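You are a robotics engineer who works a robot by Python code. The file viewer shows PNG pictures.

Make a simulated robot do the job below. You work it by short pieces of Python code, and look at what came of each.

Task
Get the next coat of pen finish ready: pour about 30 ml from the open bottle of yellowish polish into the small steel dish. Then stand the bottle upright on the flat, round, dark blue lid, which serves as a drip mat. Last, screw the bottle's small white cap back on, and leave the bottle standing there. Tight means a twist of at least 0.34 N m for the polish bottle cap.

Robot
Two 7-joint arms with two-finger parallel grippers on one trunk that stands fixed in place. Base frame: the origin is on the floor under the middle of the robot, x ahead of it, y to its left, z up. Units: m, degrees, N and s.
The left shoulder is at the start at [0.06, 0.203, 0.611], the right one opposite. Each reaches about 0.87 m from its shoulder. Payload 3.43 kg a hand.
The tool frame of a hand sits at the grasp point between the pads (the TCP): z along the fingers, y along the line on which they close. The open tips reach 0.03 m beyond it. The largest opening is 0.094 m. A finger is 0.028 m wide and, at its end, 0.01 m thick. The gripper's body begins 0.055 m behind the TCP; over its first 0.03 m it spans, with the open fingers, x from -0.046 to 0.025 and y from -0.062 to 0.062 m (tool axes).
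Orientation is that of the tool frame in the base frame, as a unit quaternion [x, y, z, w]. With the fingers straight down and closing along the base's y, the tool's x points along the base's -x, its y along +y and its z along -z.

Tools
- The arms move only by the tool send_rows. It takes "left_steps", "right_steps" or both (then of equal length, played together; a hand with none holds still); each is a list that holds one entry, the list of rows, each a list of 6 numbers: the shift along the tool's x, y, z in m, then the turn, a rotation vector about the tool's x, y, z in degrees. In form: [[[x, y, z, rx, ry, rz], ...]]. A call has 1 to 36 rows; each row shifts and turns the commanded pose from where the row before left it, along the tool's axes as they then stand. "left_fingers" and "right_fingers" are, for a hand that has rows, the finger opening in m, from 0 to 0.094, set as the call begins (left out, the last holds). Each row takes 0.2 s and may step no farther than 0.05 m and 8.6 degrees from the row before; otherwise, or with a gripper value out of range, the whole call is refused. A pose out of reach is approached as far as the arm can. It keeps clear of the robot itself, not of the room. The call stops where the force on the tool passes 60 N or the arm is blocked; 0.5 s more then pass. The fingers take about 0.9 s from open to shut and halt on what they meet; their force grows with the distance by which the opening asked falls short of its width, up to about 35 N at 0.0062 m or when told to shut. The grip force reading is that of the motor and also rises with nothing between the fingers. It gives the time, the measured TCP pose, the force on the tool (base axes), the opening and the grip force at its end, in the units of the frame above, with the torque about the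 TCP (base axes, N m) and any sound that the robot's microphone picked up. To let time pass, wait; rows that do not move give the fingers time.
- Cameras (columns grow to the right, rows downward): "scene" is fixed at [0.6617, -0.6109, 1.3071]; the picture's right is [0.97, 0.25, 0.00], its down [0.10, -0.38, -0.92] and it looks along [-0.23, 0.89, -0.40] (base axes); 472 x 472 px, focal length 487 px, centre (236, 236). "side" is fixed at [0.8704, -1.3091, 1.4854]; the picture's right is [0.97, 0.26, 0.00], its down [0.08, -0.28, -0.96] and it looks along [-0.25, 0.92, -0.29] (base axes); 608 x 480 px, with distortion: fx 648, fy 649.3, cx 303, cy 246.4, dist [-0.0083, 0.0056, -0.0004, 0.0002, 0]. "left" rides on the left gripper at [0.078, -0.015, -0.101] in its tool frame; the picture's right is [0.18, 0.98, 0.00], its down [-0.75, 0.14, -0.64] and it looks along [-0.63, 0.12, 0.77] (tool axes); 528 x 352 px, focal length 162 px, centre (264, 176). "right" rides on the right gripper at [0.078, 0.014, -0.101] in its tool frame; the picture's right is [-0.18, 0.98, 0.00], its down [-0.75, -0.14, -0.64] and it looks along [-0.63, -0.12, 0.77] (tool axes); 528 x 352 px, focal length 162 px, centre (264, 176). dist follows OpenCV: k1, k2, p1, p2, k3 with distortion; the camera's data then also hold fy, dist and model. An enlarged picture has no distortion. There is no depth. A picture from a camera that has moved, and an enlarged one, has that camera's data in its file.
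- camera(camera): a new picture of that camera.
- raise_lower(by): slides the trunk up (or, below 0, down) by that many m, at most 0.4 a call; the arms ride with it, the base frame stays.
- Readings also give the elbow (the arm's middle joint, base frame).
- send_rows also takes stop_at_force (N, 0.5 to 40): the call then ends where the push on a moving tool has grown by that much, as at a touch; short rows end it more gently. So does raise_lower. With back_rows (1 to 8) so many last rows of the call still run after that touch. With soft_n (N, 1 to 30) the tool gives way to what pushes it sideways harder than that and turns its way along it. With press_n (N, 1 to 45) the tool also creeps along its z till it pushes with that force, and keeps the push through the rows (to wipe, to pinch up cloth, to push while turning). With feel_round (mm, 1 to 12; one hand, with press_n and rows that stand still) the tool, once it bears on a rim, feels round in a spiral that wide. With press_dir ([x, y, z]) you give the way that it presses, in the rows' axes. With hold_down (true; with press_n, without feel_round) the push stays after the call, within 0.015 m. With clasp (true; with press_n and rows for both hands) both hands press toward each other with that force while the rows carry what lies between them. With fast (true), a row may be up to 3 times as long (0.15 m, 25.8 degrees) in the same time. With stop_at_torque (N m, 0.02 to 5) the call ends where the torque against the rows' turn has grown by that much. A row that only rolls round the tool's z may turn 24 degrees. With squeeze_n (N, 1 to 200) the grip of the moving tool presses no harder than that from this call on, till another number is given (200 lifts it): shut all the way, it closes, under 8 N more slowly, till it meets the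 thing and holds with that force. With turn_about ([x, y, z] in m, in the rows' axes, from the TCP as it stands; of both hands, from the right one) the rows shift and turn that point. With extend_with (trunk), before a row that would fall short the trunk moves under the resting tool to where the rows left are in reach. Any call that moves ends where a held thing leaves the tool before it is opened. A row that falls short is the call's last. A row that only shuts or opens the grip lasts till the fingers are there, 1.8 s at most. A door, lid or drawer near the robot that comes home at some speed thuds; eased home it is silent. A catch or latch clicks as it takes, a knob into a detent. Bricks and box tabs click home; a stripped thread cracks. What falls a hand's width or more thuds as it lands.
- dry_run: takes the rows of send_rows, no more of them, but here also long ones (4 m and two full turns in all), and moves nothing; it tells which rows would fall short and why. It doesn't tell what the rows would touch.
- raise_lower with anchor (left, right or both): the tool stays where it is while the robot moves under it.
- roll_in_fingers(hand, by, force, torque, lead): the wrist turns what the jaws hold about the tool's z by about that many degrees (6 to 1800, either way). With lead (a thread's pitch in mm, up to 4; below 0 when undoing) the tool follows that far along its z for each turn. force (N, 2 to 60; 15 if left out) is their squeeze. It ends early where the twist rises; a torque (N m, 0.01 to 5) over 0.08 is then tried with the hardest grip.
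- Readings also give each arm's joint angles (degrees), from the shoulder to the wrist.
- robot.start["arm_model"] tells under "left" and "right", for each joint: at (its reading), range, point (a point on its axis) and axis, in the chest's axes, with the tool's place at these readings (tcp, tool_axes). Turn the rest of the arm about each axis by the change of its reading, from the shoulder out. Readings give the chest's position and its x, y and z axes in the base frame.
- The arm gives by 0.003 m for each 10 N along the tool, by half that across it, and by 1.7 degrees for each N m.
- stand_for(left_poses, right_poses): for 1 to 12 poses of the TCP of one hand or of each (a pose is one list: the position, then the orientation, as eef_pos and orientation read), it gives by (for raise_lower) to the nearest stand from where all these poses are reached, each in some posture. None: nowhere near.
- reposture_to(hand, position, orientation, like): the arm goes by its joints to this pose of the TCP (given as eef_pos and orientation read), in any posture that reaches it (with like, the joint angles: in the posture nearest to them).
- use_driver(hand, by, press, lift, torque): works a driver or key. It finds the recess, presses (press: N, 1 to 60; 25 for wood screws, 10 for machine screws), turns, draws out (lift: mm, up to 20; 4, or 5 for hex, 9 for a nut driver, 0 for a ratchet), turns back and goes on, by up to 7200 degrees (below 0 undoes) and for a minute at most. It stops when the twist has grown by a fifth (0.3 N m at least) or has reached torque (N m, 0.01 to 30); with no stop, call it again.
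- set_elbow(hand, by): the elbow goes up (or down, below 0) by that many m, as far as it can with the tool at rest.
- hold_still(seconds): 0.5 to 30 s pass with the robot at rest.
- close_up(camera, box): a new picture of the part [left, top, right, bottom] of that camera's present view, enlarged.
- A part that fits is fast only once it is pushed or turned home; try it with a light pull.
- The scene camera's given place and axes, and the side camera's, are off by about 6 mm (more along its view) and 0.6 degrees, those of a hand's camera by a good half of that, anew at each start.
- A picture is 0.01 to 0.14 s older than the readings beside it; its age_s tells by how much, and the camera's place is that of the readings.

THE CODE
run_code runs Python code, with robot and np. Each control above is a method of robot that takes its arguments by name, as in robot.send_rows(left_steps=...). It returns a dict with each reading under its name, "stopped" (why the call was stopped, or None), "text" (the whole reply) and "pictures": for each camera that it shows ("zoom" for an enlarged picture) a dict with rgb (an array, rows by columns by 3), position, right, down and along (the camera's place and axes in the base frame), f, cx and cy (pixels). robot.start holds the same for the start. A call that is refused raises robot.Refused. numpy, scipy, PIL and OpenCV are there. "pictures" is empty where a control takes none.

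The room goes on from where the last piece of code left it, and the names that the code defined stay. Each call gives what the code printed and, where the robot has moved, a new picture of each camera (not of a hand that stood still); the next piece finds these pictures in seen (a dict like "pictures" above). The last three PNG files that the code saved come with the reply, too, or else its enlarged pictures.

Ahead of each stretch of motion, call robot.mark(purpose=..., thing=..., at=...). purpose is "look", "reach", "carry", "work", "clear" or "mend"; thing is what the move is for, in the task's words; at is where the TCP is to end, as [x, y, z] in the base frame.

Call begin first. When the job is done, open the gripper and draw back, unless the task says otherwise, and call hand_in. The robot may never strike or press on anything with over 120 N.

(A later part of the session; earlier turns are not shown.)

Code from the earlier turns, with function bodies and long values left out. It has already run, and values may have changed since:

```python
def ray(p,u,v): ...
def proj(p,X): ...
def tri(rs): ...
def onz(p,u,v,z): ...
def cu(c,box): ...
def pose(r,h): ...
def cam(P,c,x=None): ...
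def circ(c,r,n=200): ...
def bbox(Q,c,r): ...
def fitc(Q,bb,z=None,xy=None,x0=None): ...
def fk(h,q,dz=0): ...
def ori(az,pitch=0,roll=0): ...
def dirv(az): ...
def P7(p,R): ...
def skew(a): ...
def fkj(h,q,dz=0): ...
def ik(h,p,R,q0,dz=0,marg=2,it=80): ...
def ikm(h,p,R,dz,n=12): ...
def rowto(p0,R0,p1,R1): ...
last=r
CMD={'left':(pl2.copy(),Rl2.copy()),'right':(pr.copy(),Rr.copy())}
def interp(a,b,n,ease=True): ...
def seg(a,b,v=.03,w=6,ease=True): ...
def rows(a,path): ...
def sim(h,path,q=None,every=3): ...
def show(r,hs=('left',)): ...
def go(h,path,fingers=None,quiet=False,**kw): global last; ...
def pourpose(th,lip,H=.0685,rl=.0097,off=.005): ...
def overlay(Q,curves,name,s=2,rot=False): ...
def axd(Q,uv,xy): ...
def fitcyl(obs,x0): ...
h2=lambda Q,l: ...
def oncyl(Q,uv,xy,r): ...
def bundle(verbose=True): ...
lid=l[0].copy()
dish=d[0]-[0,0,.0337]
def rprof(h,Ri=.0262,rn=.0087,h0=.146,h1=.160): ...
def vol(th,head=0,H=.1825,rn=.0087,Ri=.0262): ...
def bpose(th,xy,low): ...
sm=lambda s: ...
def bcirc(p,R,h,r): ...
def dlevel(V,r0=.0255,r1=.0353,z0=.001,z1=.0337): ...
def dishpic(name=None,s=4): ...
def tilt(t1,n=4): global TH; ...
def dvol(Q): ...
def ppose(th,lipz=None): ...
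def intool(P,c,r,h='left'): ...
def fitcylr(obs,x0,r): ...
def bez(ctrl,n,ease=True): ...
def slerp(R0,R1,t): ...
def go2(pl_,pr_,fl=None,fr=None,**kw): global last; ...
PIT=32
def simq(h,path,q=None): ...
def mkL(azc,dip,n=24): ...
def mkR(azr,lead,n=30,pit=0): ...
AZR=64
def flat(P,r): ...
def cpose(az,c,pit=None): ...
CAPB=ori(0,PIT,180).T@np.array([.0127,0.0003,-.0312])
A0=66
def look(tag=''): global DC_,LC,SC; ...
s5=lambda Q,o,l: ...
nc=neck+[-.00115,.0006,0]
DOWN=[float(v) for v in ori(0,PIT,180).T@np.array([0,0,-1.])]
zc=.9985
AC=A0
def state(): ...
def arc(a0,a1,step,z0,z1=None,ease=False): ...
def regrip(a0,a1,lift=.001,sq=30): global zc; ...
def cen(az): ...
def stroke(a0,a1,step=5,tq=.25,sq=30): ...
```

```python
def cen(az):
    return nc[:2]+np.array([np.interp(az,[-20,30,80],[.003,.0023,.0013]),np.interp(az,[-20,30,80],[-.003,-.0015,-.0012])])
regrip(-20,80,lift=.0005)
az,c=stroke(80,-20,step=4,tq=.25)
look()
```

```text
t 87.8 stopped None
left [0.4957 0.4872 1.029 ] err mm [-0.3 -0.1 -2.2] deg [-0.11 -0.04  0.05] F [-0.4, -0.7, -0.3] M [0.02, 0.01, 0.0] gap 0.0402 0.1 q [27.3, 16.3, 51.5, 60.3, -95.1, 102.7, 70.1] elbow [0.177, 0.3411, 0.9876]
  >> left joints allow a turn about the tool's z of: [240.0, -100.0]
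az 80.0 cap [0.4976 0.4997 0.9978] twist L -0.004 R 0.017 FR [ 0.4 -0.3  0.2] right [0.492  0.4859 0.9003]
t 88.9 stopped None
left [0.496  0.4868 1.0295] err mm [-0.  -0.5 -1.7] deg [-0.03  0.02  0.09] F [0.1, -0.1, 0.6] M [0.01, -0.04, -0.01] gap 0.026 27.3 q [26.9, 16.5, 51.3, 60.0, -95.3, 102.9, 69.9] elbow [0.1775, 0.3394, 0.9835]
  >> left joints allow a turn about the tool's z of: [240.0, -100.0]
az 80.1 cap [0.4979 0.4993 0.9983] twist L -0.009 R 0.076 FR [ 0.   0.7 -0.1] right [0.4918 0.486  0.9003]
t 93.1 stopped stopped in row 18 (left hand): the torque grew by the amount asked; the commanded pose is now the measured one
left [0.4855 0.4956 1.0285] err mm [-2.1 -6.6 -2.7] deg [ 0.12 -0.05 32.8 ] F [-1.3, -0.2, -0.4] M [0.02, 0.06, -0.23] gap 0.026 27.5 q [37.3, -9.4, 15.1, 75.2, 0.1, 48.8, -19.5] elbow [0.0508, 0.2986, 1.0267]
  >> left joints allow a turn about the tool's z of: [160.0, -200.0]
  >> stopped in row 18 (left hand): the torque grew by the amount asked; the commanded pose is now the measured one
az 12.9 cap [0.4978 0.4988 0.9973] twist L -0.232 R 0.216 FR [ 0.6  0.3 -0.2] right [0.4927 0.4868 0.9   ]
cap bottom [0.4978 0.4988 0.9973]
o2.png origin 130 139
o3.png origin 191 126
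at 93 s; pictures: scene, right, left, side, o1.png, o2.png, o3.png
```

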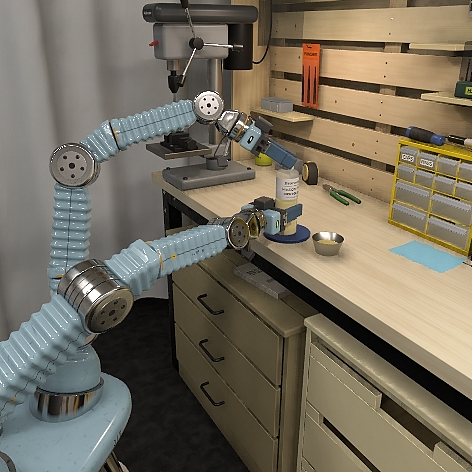

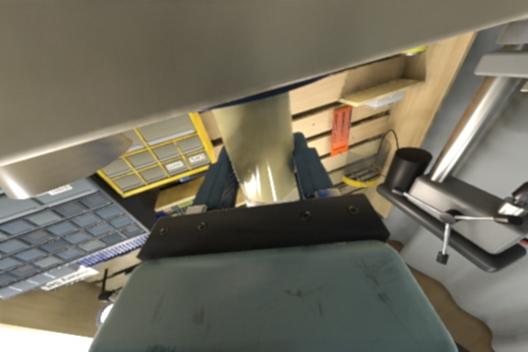

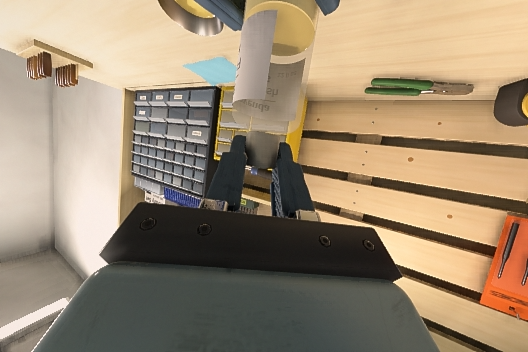

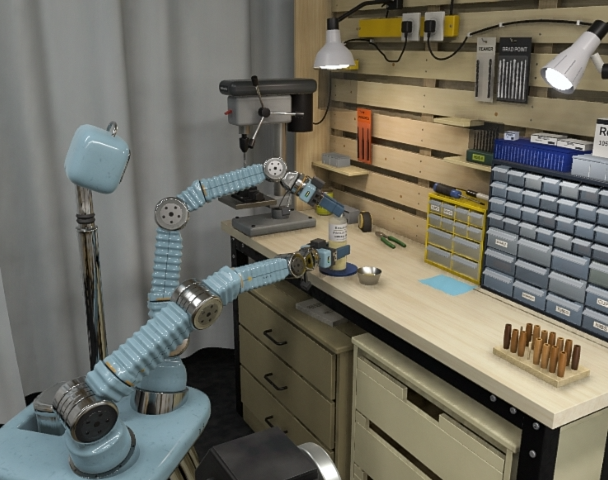

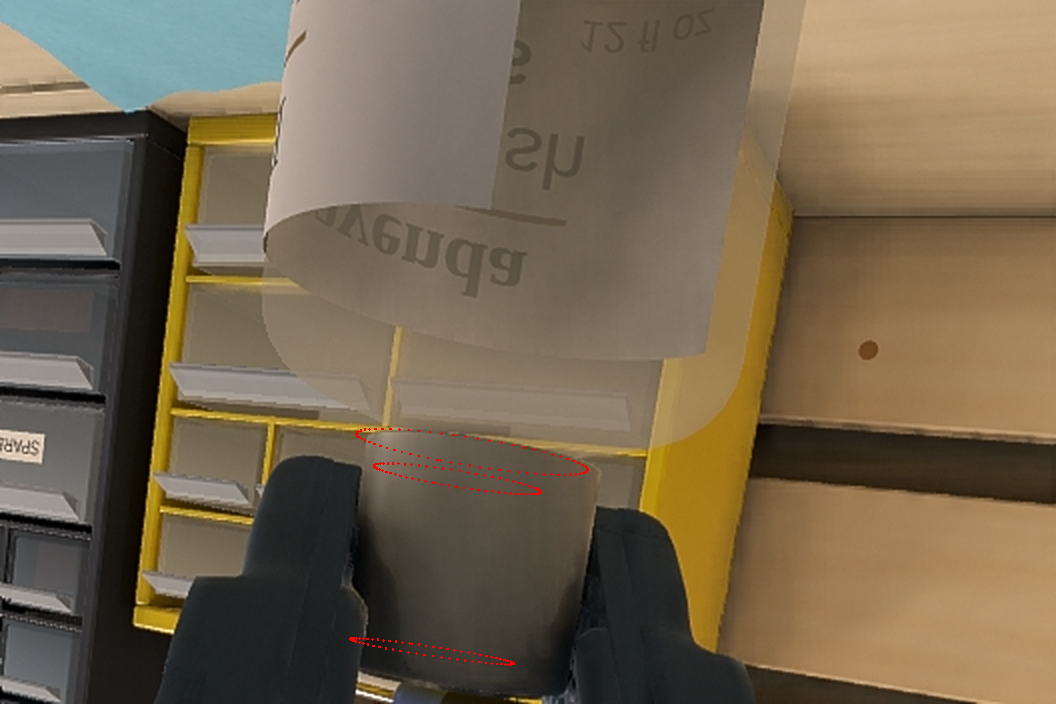

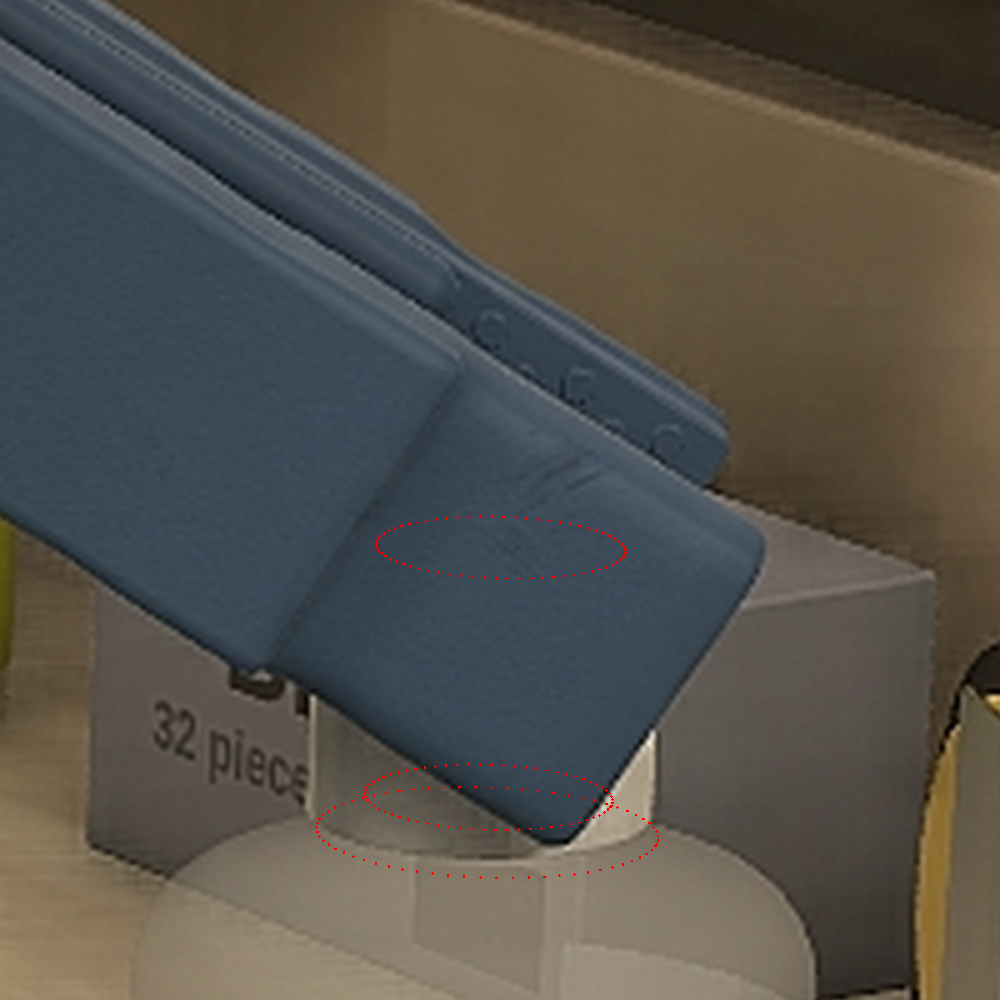

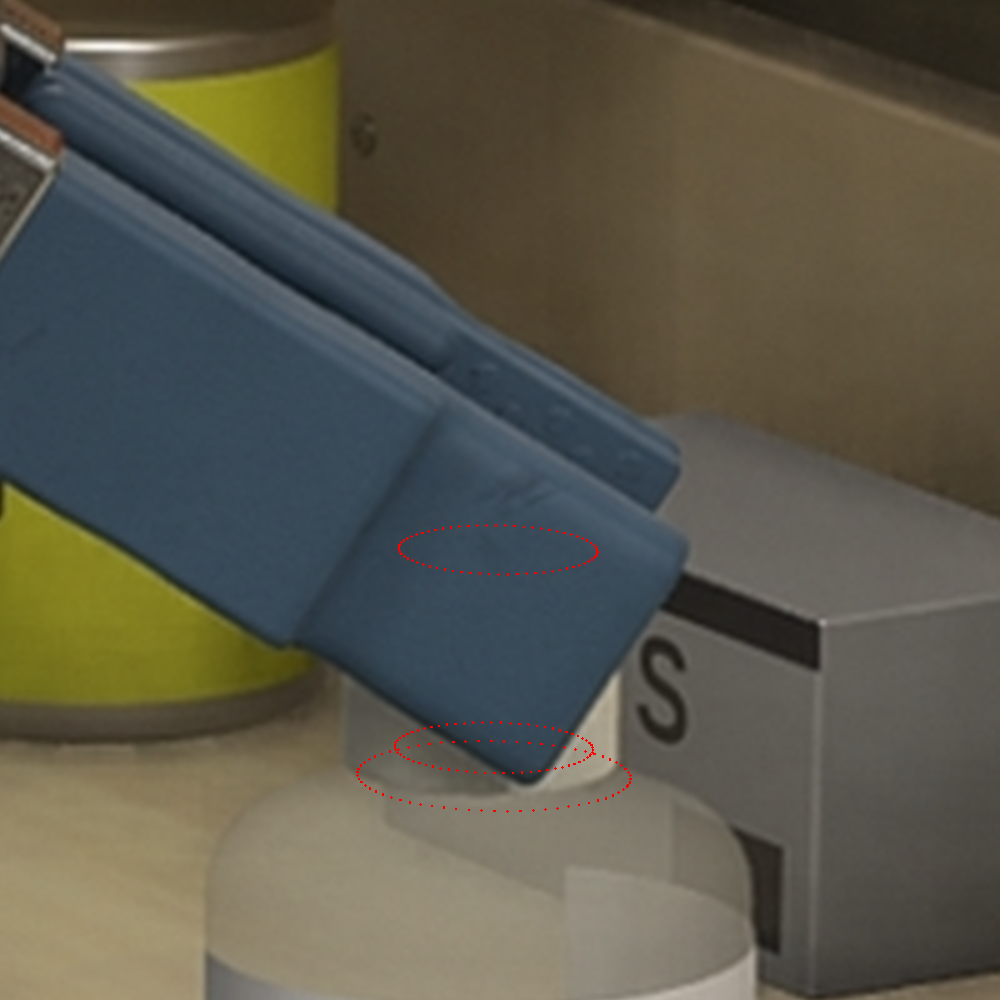

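```python
CAPB=ori(0,PIT,180).T@np.array([.0117,0.0003,-.0312])
p,R=pose(last,'left');AC=12.9;cc=p+R@CAPB
CMD['left']=cpose(AC,cc)
def twist():
    p,R=pose(last,'left');c=p+R@CAPB
    a=(np.array(last['left_moment'])+np.cross(p-c,last['left_wrist_force']))[2]
    p2,_=pose(last,'right');b=(np.array(last['right_moment'])+np.cross(p2-c,last['right_wrist_force']))[2]
    return a,-b
def turn(d,n):
    global AC
    go('left',[cpose(a,cc) for a in np.linspace(AC,AC-d,n+1)[1:]],quiet=True);AC-=d
    for l in last['text'].split('\n'):
        if 'sound' in l or 'crack' in l or 'click' in l: print(l)
    state();print('   F',last['left_wrist_force'],'gap',last['left_finger_gap']);return twist()
robot.mark(purpose='work',thing='tighten the white cap',at=[float(v) for v in cpose(3,cc)[0]])
t=turn(2.5,3)
for i in range(6):
    if np.mean(t)>=.42:break
    t=turn(2.0 if np.mean(t)<.25 else 1.3,2)
```

```text
az 11.5 cap [0.4977 0.5    0.999 ] twist L 0.407 R -0.38 FR [-3.3 -0.3 -0.5] right [0.4943 0.4876 0.9013]
   F [4.5, 0.5, -0.4] gap 0.026
az 10.3 cap [0.4981 0.4998 0.9987] twist L 0.422 R -0.423 FR [-2.  -0.5  0.5] right [0.4948 0.4875 0.901 ]
   F [1.9, 1.1, 2.1] gap 0.026
at 95 s; pictures: scene, right, side
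```

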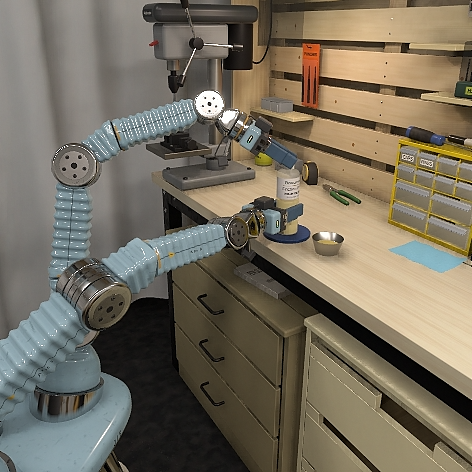

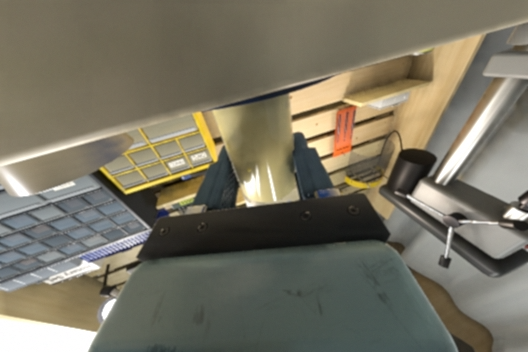

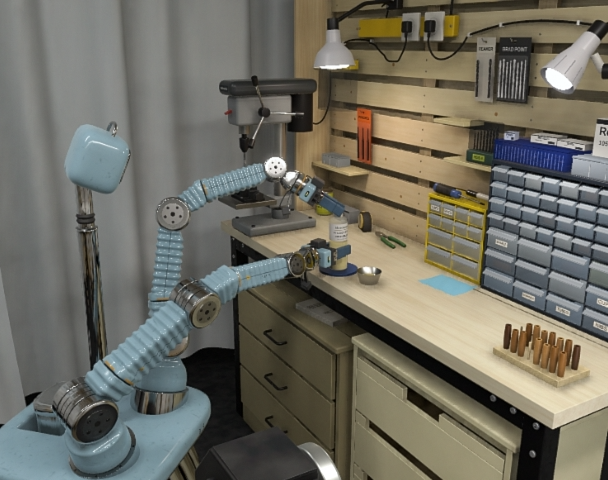

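```python
go('left',[cpose(a,cc) for a in np.linspace(AC,AC-2.5,5)[1:]],stop_at_torque=.14);AC-=2.5
state()
last=robot.hold_still(seconds=.5);state();print(last['text'])
look()
```

```text
t 95.9 stopped None
left [0.4861 0.4977 1.0298] err mm [0.8 0.8 1.3] deg [ 0.12 -0.57  1.05] F [2.3, 1.4, 1.7] M [0.07, -0.07, 0.49] gap 0.026 27.4 q [35.9, -8.3, 11.5, 73.3, 7.7, 51.2, -28.6] elbow [0.0527, 0.309, 1.0248]
  >> left joints allow a turn about the tool's z of: [140.0, -210.0]
az 7.7 cap [0.498  0.4996 0.9987] twist L 0.478 R -0.498 FR [-4.  -0.6  0. ] right [0.4945 0.487  0.901 ]
az 7.5 cap [0.4981 0.4995 0.9987] twist L 0.452 R -0.442 FR [-3.8 -1.6 -0.4] right [0.4946 0.487  0.901 ]
time_s: 96.4
left_eef_pos: [0.4862, 0.4976, 1.0298]
left_orientation: [-0.057, 0.87, 0.032, 0.488]
left_wrist_force: [1.9, 0.1, 2.4]
left_mean force: [2.92, 0.72, 1.83]
left_moment: [0.04, -0.04, 0.45]
left_finger_gap: 0.026
left_gripper_force: 27.2
left_joint angles: [35.9, -8.3, 11.5, 73.3, 7.7, 51.2, -28.7]
left_elbow: [0.0527, 0.309, 1.0248]
right_eef_pos: [0.4946, 0.487, 0.901]
right_orientation: [-0.376, 0.601, 0.364, 0.605]
right_wrist_force: [-3.8, -1.6, -0.4]
right_mean force: [-2.12, -1.12, -0.37]
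right_moment: [0.04, -0.3, -0.4]
right_finger_gap: 0.0522
right_gripper_force: 26.0
right_joint angles: [-56.9, 66.3, 4.1, 44.3, -32.3, -3.4, 17.2]
right_elbow: [0.2368, 0.0194, 0.887]
trunk travel left (down, up): [-0.249, 0.001]
chest position: [0.0074, 0.0056, 0.6935]
chest axes: [[1.0, -0.0001, -0.0086], [0.0001, 1.0, -0.0069], [0.0086, 0.0069, 0.9999]]
cap bottom [0.4981 0.4995 0.9987]
o2.png origin 130 139
o3.png origin 191 126
at 96 s; pictures: scene, right, side, o1.png, o2.png, o3.png
```

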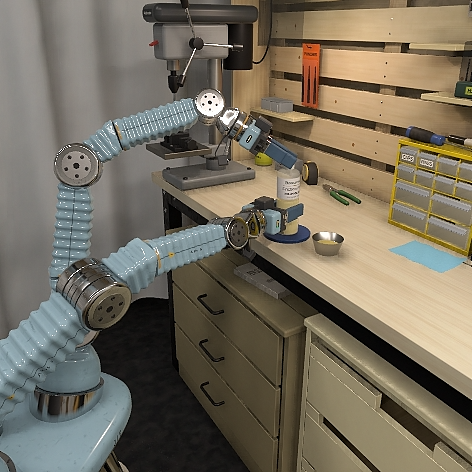

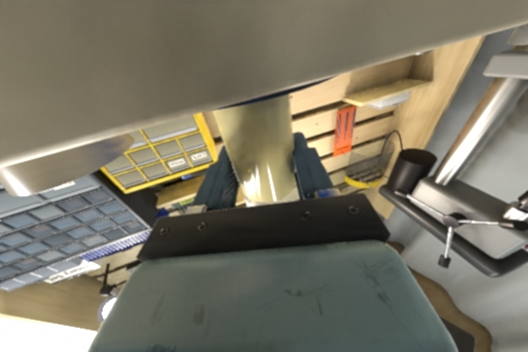

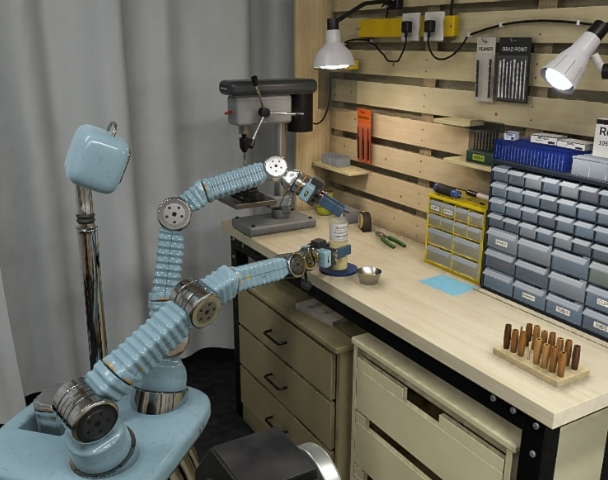

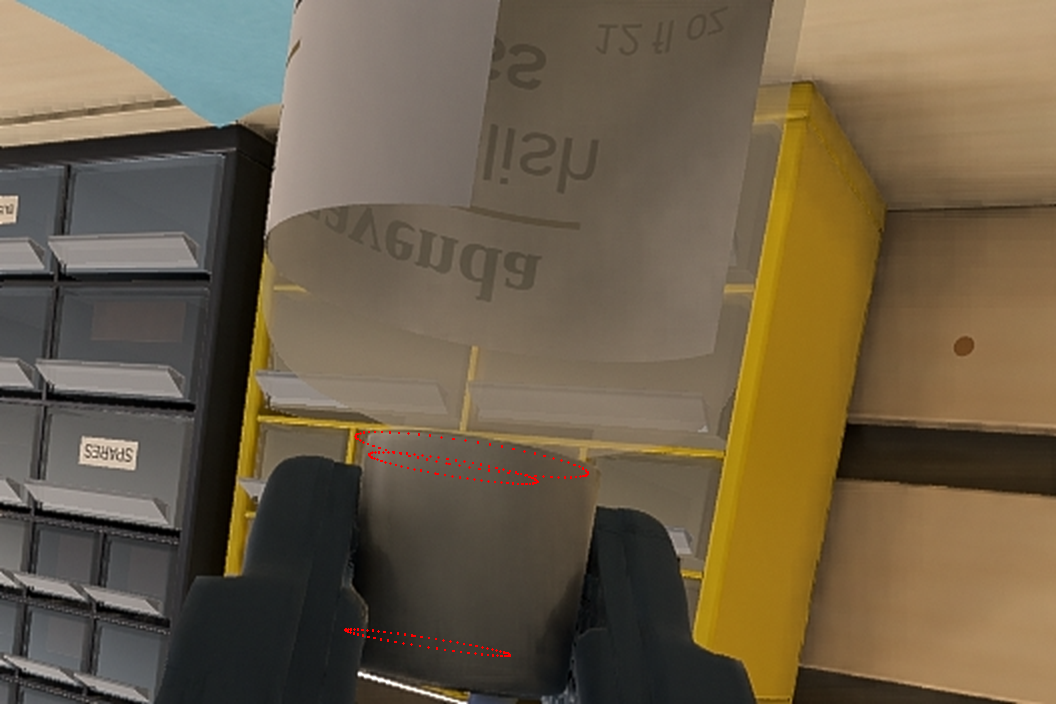

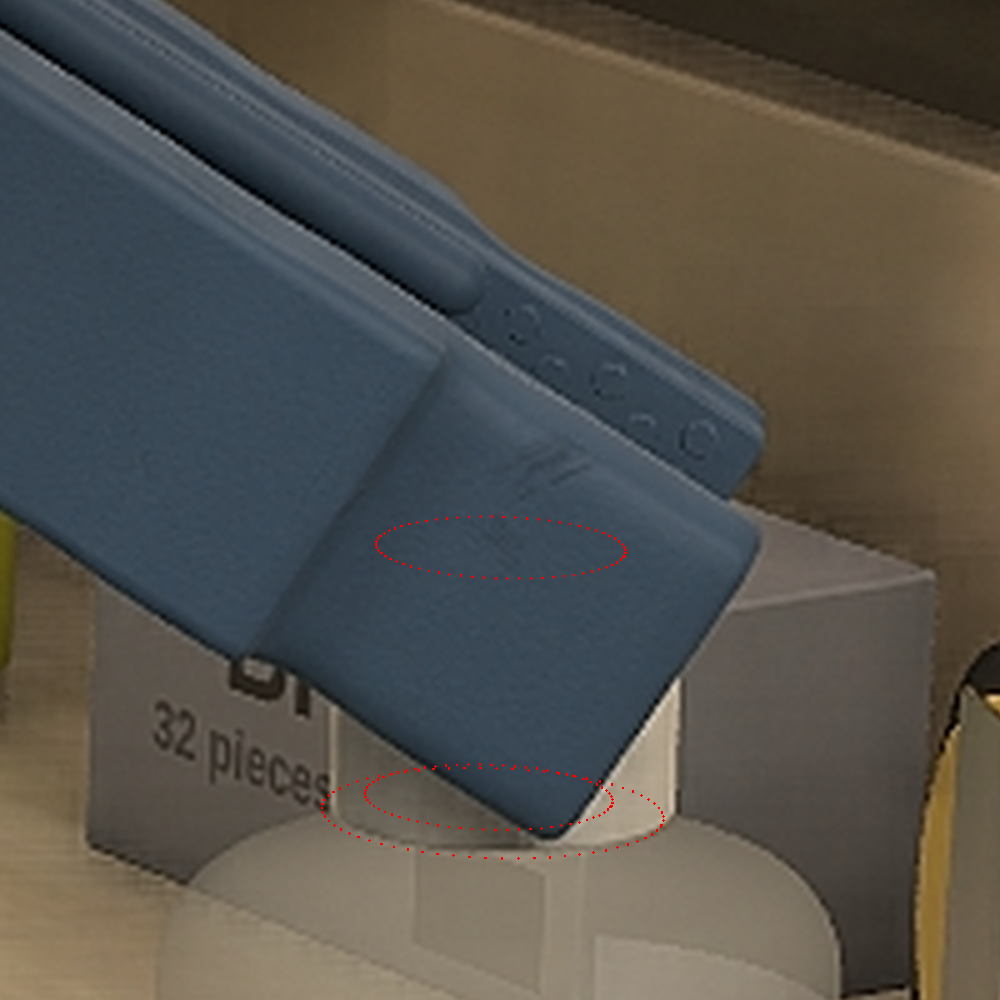

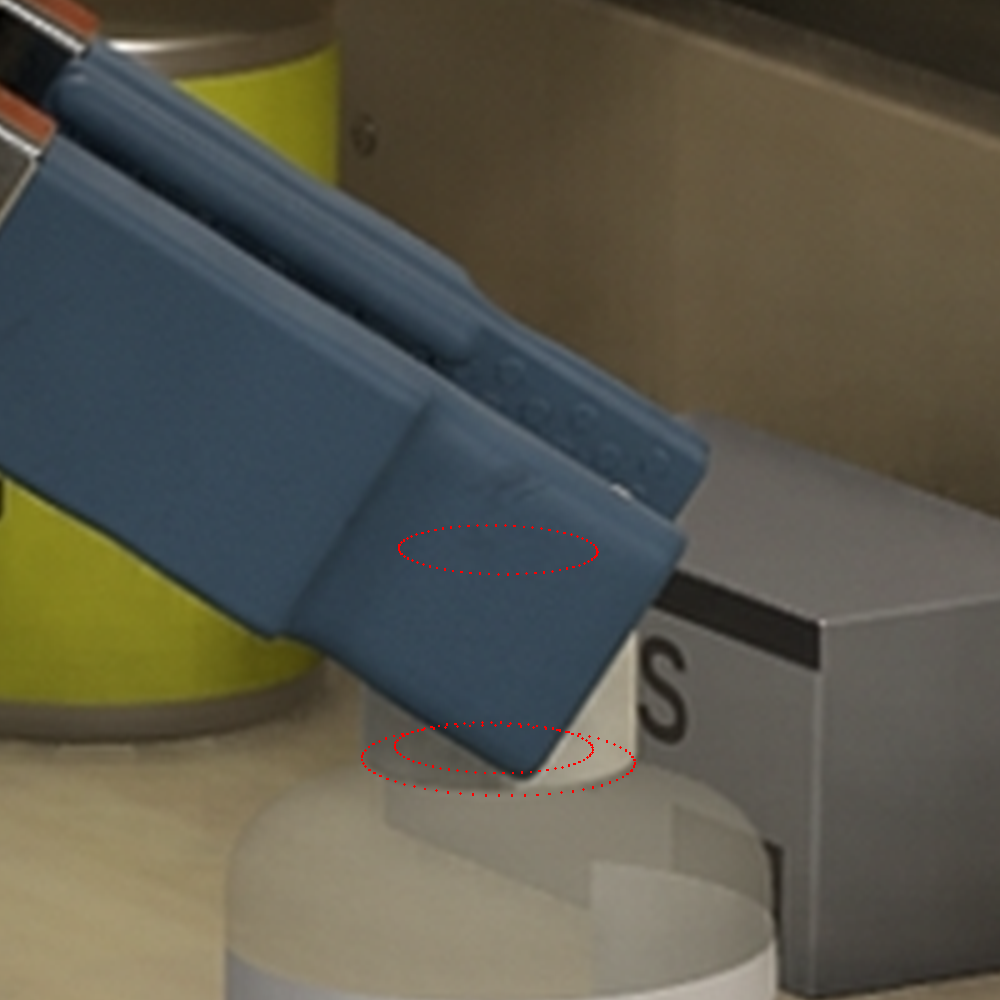

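```python
pL,RL=CMD['left'];eL=pL-.13*dirv(AC)+[0,0,.02]
robot.mark(purpose='clear',thing='white cap',at=[float(v) for v in eL])
go('left',[CMD['left']]+interp(CMD['left'],(eL,RL),8),fingers=.06)
state()
S15=cu('scene',[250,135,329,214]);L15=cu('left',[200,40,350,140])
overlay(cam(S15,'scene'),[],'o1.png');overlay(cam(L15,'left'),[],'o2.png',rot=True)
```

```text
t 99.1 stopped None
left [0.3545 0.482  1.0466] err mm [-1.6  0.  -1.9] deg [ 0.15 -0.67  0.54] F [0.7, 0.1, 0.9] M [-0.01, 0.02, 0.03] gap 0.06 0.1 q [33.6, -25.7, -0.1, 84.2, 16.1, 59.7, -38.1] elbow [-0.0362, 0.2528, 1.02]
  >> left joints allow a turn about the tool's z of: [180.0, -240.0]
az 7.2 cap [0.3664 0.4838 1.0155] twist L 0.03 R 0.028 FR [-0.7  0.2  0.1] right [0.4931 0.4873 0.8997]
at 99 s; pictures: scene, right, left, side, o1.png, o2.png
```

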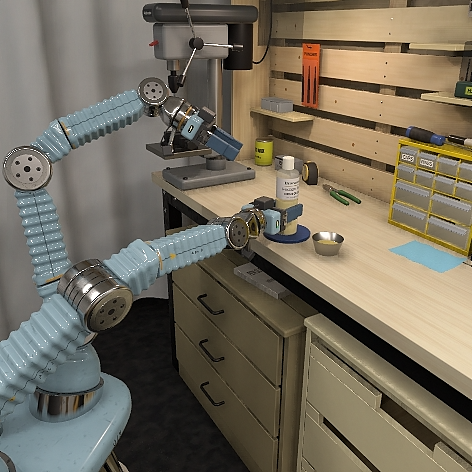

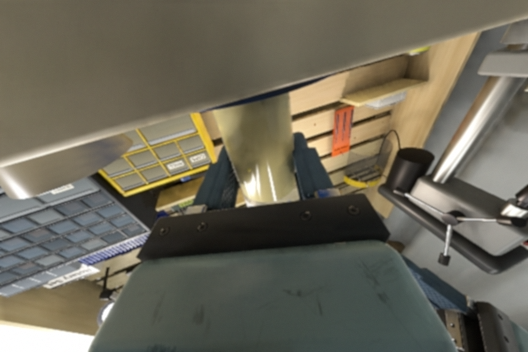

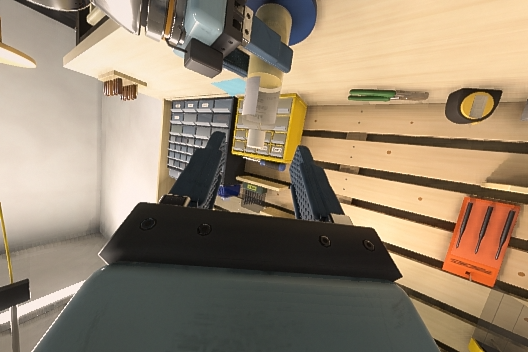

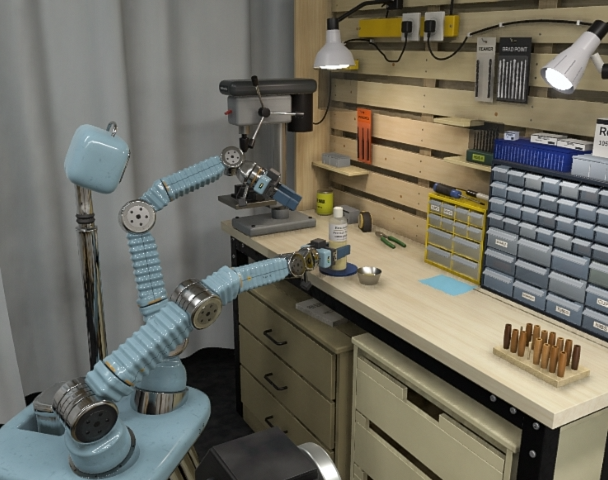

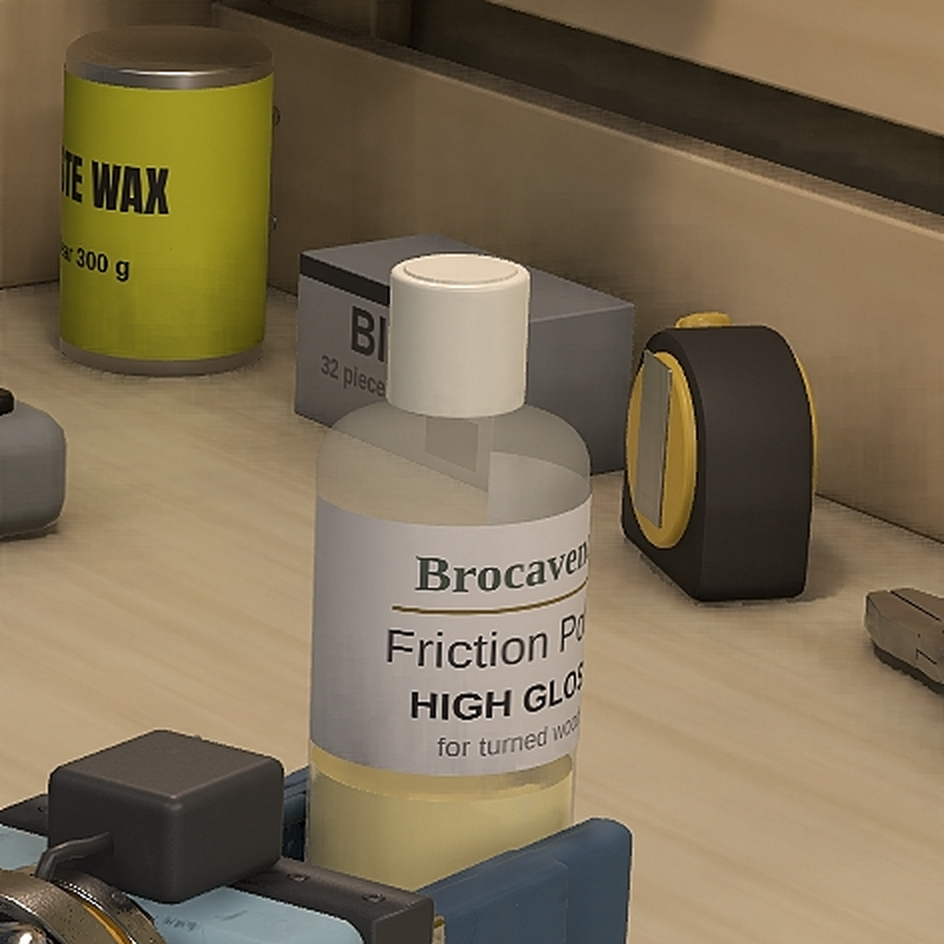

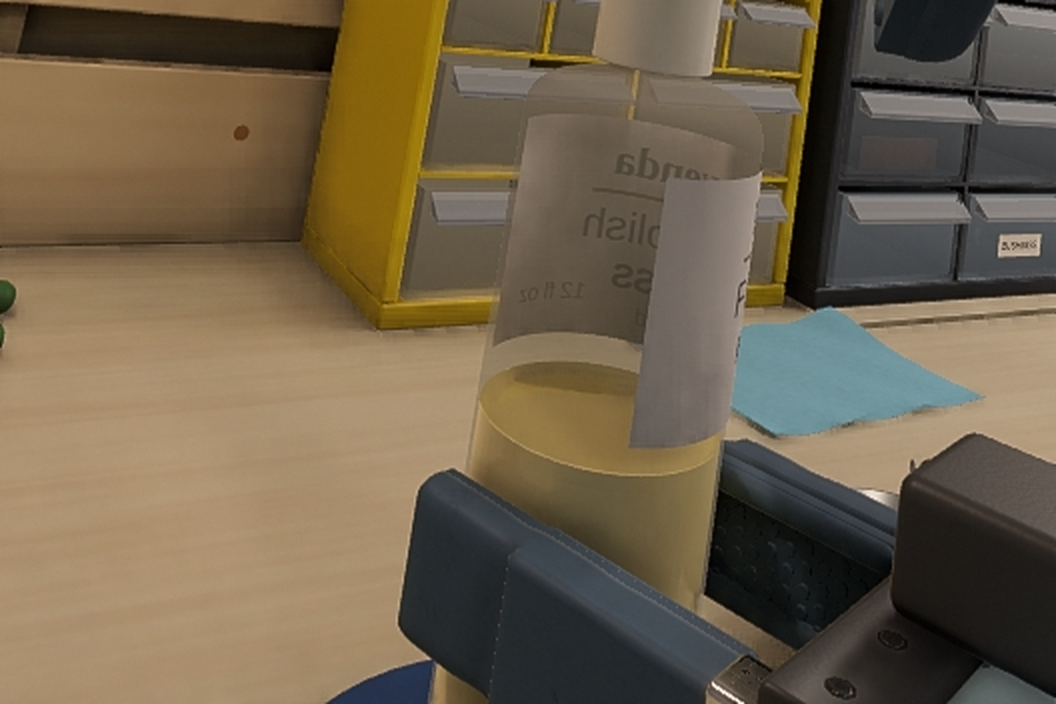

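```python
pR,RR_=CMD['right'];eR=pR-.12*dirv(AZR)
robot.mark(purpose='clear',thing='polish bottle',at=[float(v) for v in eR])
go('right',[CMD['right']]*2+interp(CMD['right'],(eR,RR_),9),fingers=.09)
S16=cu('scene',[240,145,360,265]);D16=cu('side',[290,195,410,300])
overlay(cam(S16,'scene'),[circ(lid,.0589),circ(dish+[0,0,.0337],.0359)],'o1.png');overlay(cam(D16,'side'),[],'o2.png')
print(dvol(dishpic()))
```

```text
t 102.2 stopped None
right [0.4403 0.3788 0.9005] err mm [-1.2 -2.1  0.5] deg [-0.55 -0.34 -0.13] F [-0.1, -0.1, 0.0] M [0.0, -0.01, 0.03] gap 0.0902 0.1 q [-63.6, 41.6, -9.3, 87.4, -19.7, -22.6, 12.4] elbow [0.1804, -0.0698, 0.9912]
  >> right joints allow a turn about the tool's z of: [340.0, -180.0]
[34.4 34.3 34.6 34.5 34.6 34.3 34.3]
at 102 s; pictures: scene, right, side, o1.png, o2.png
```

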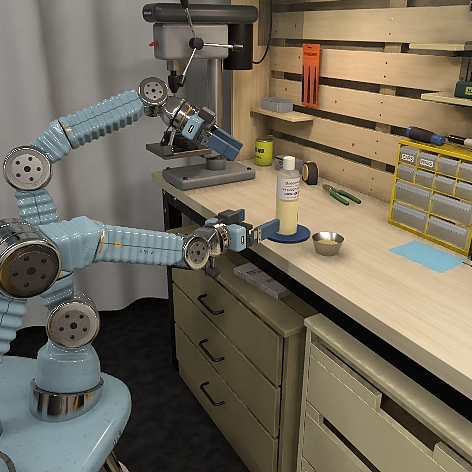

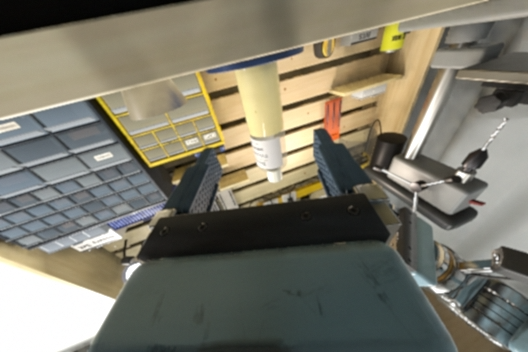

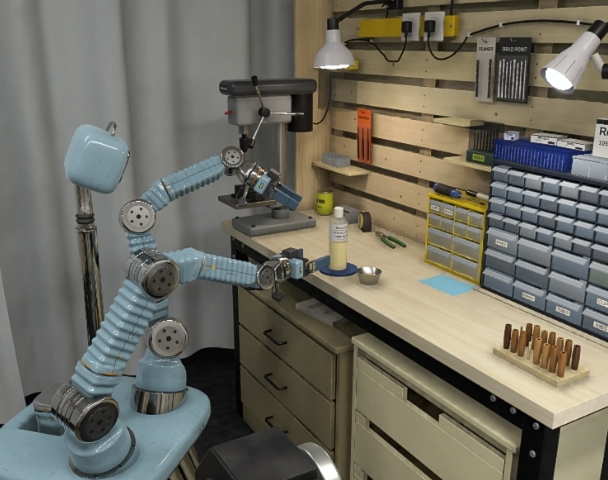

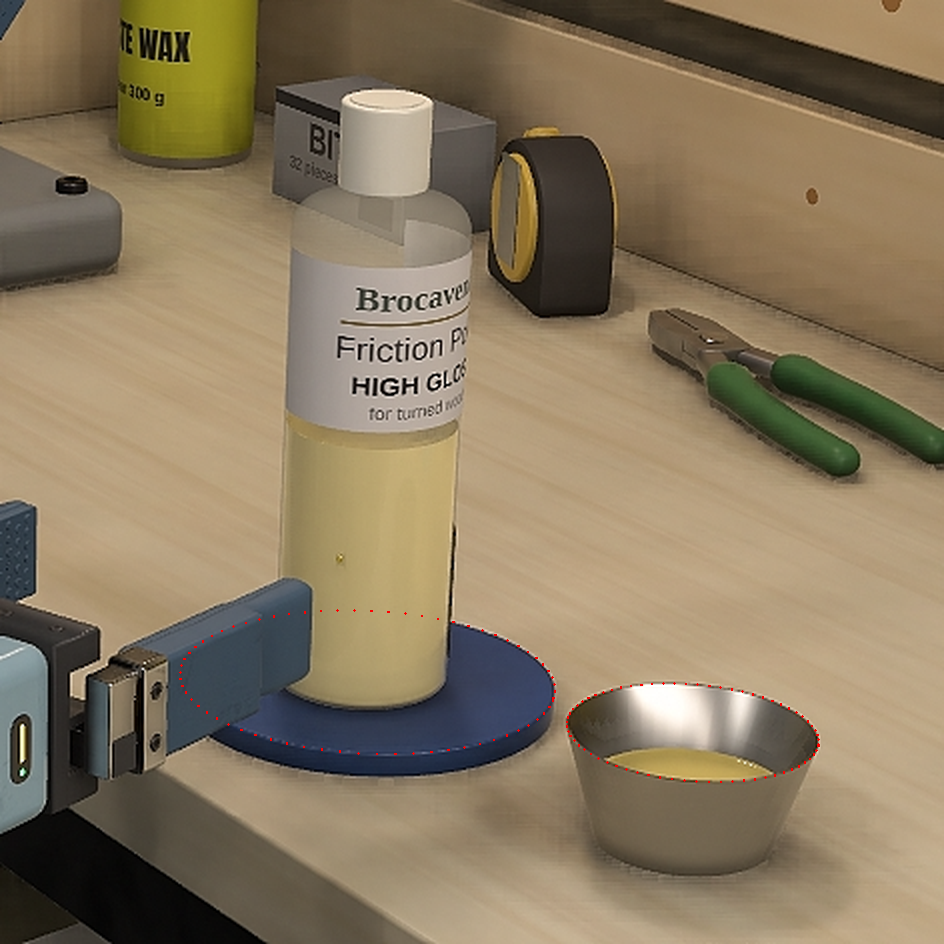

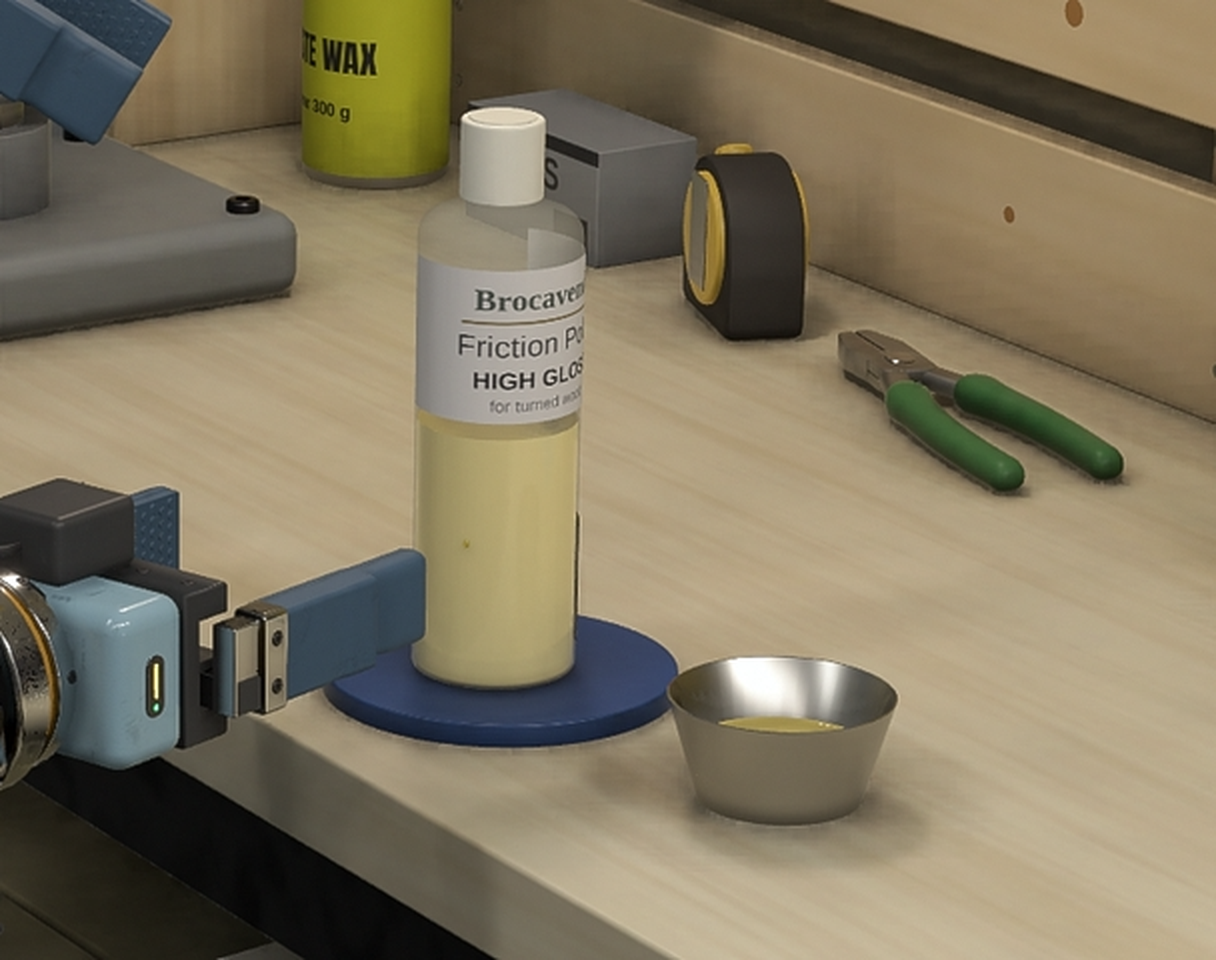

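Request:
hand_in()

```text
Handed in.
```

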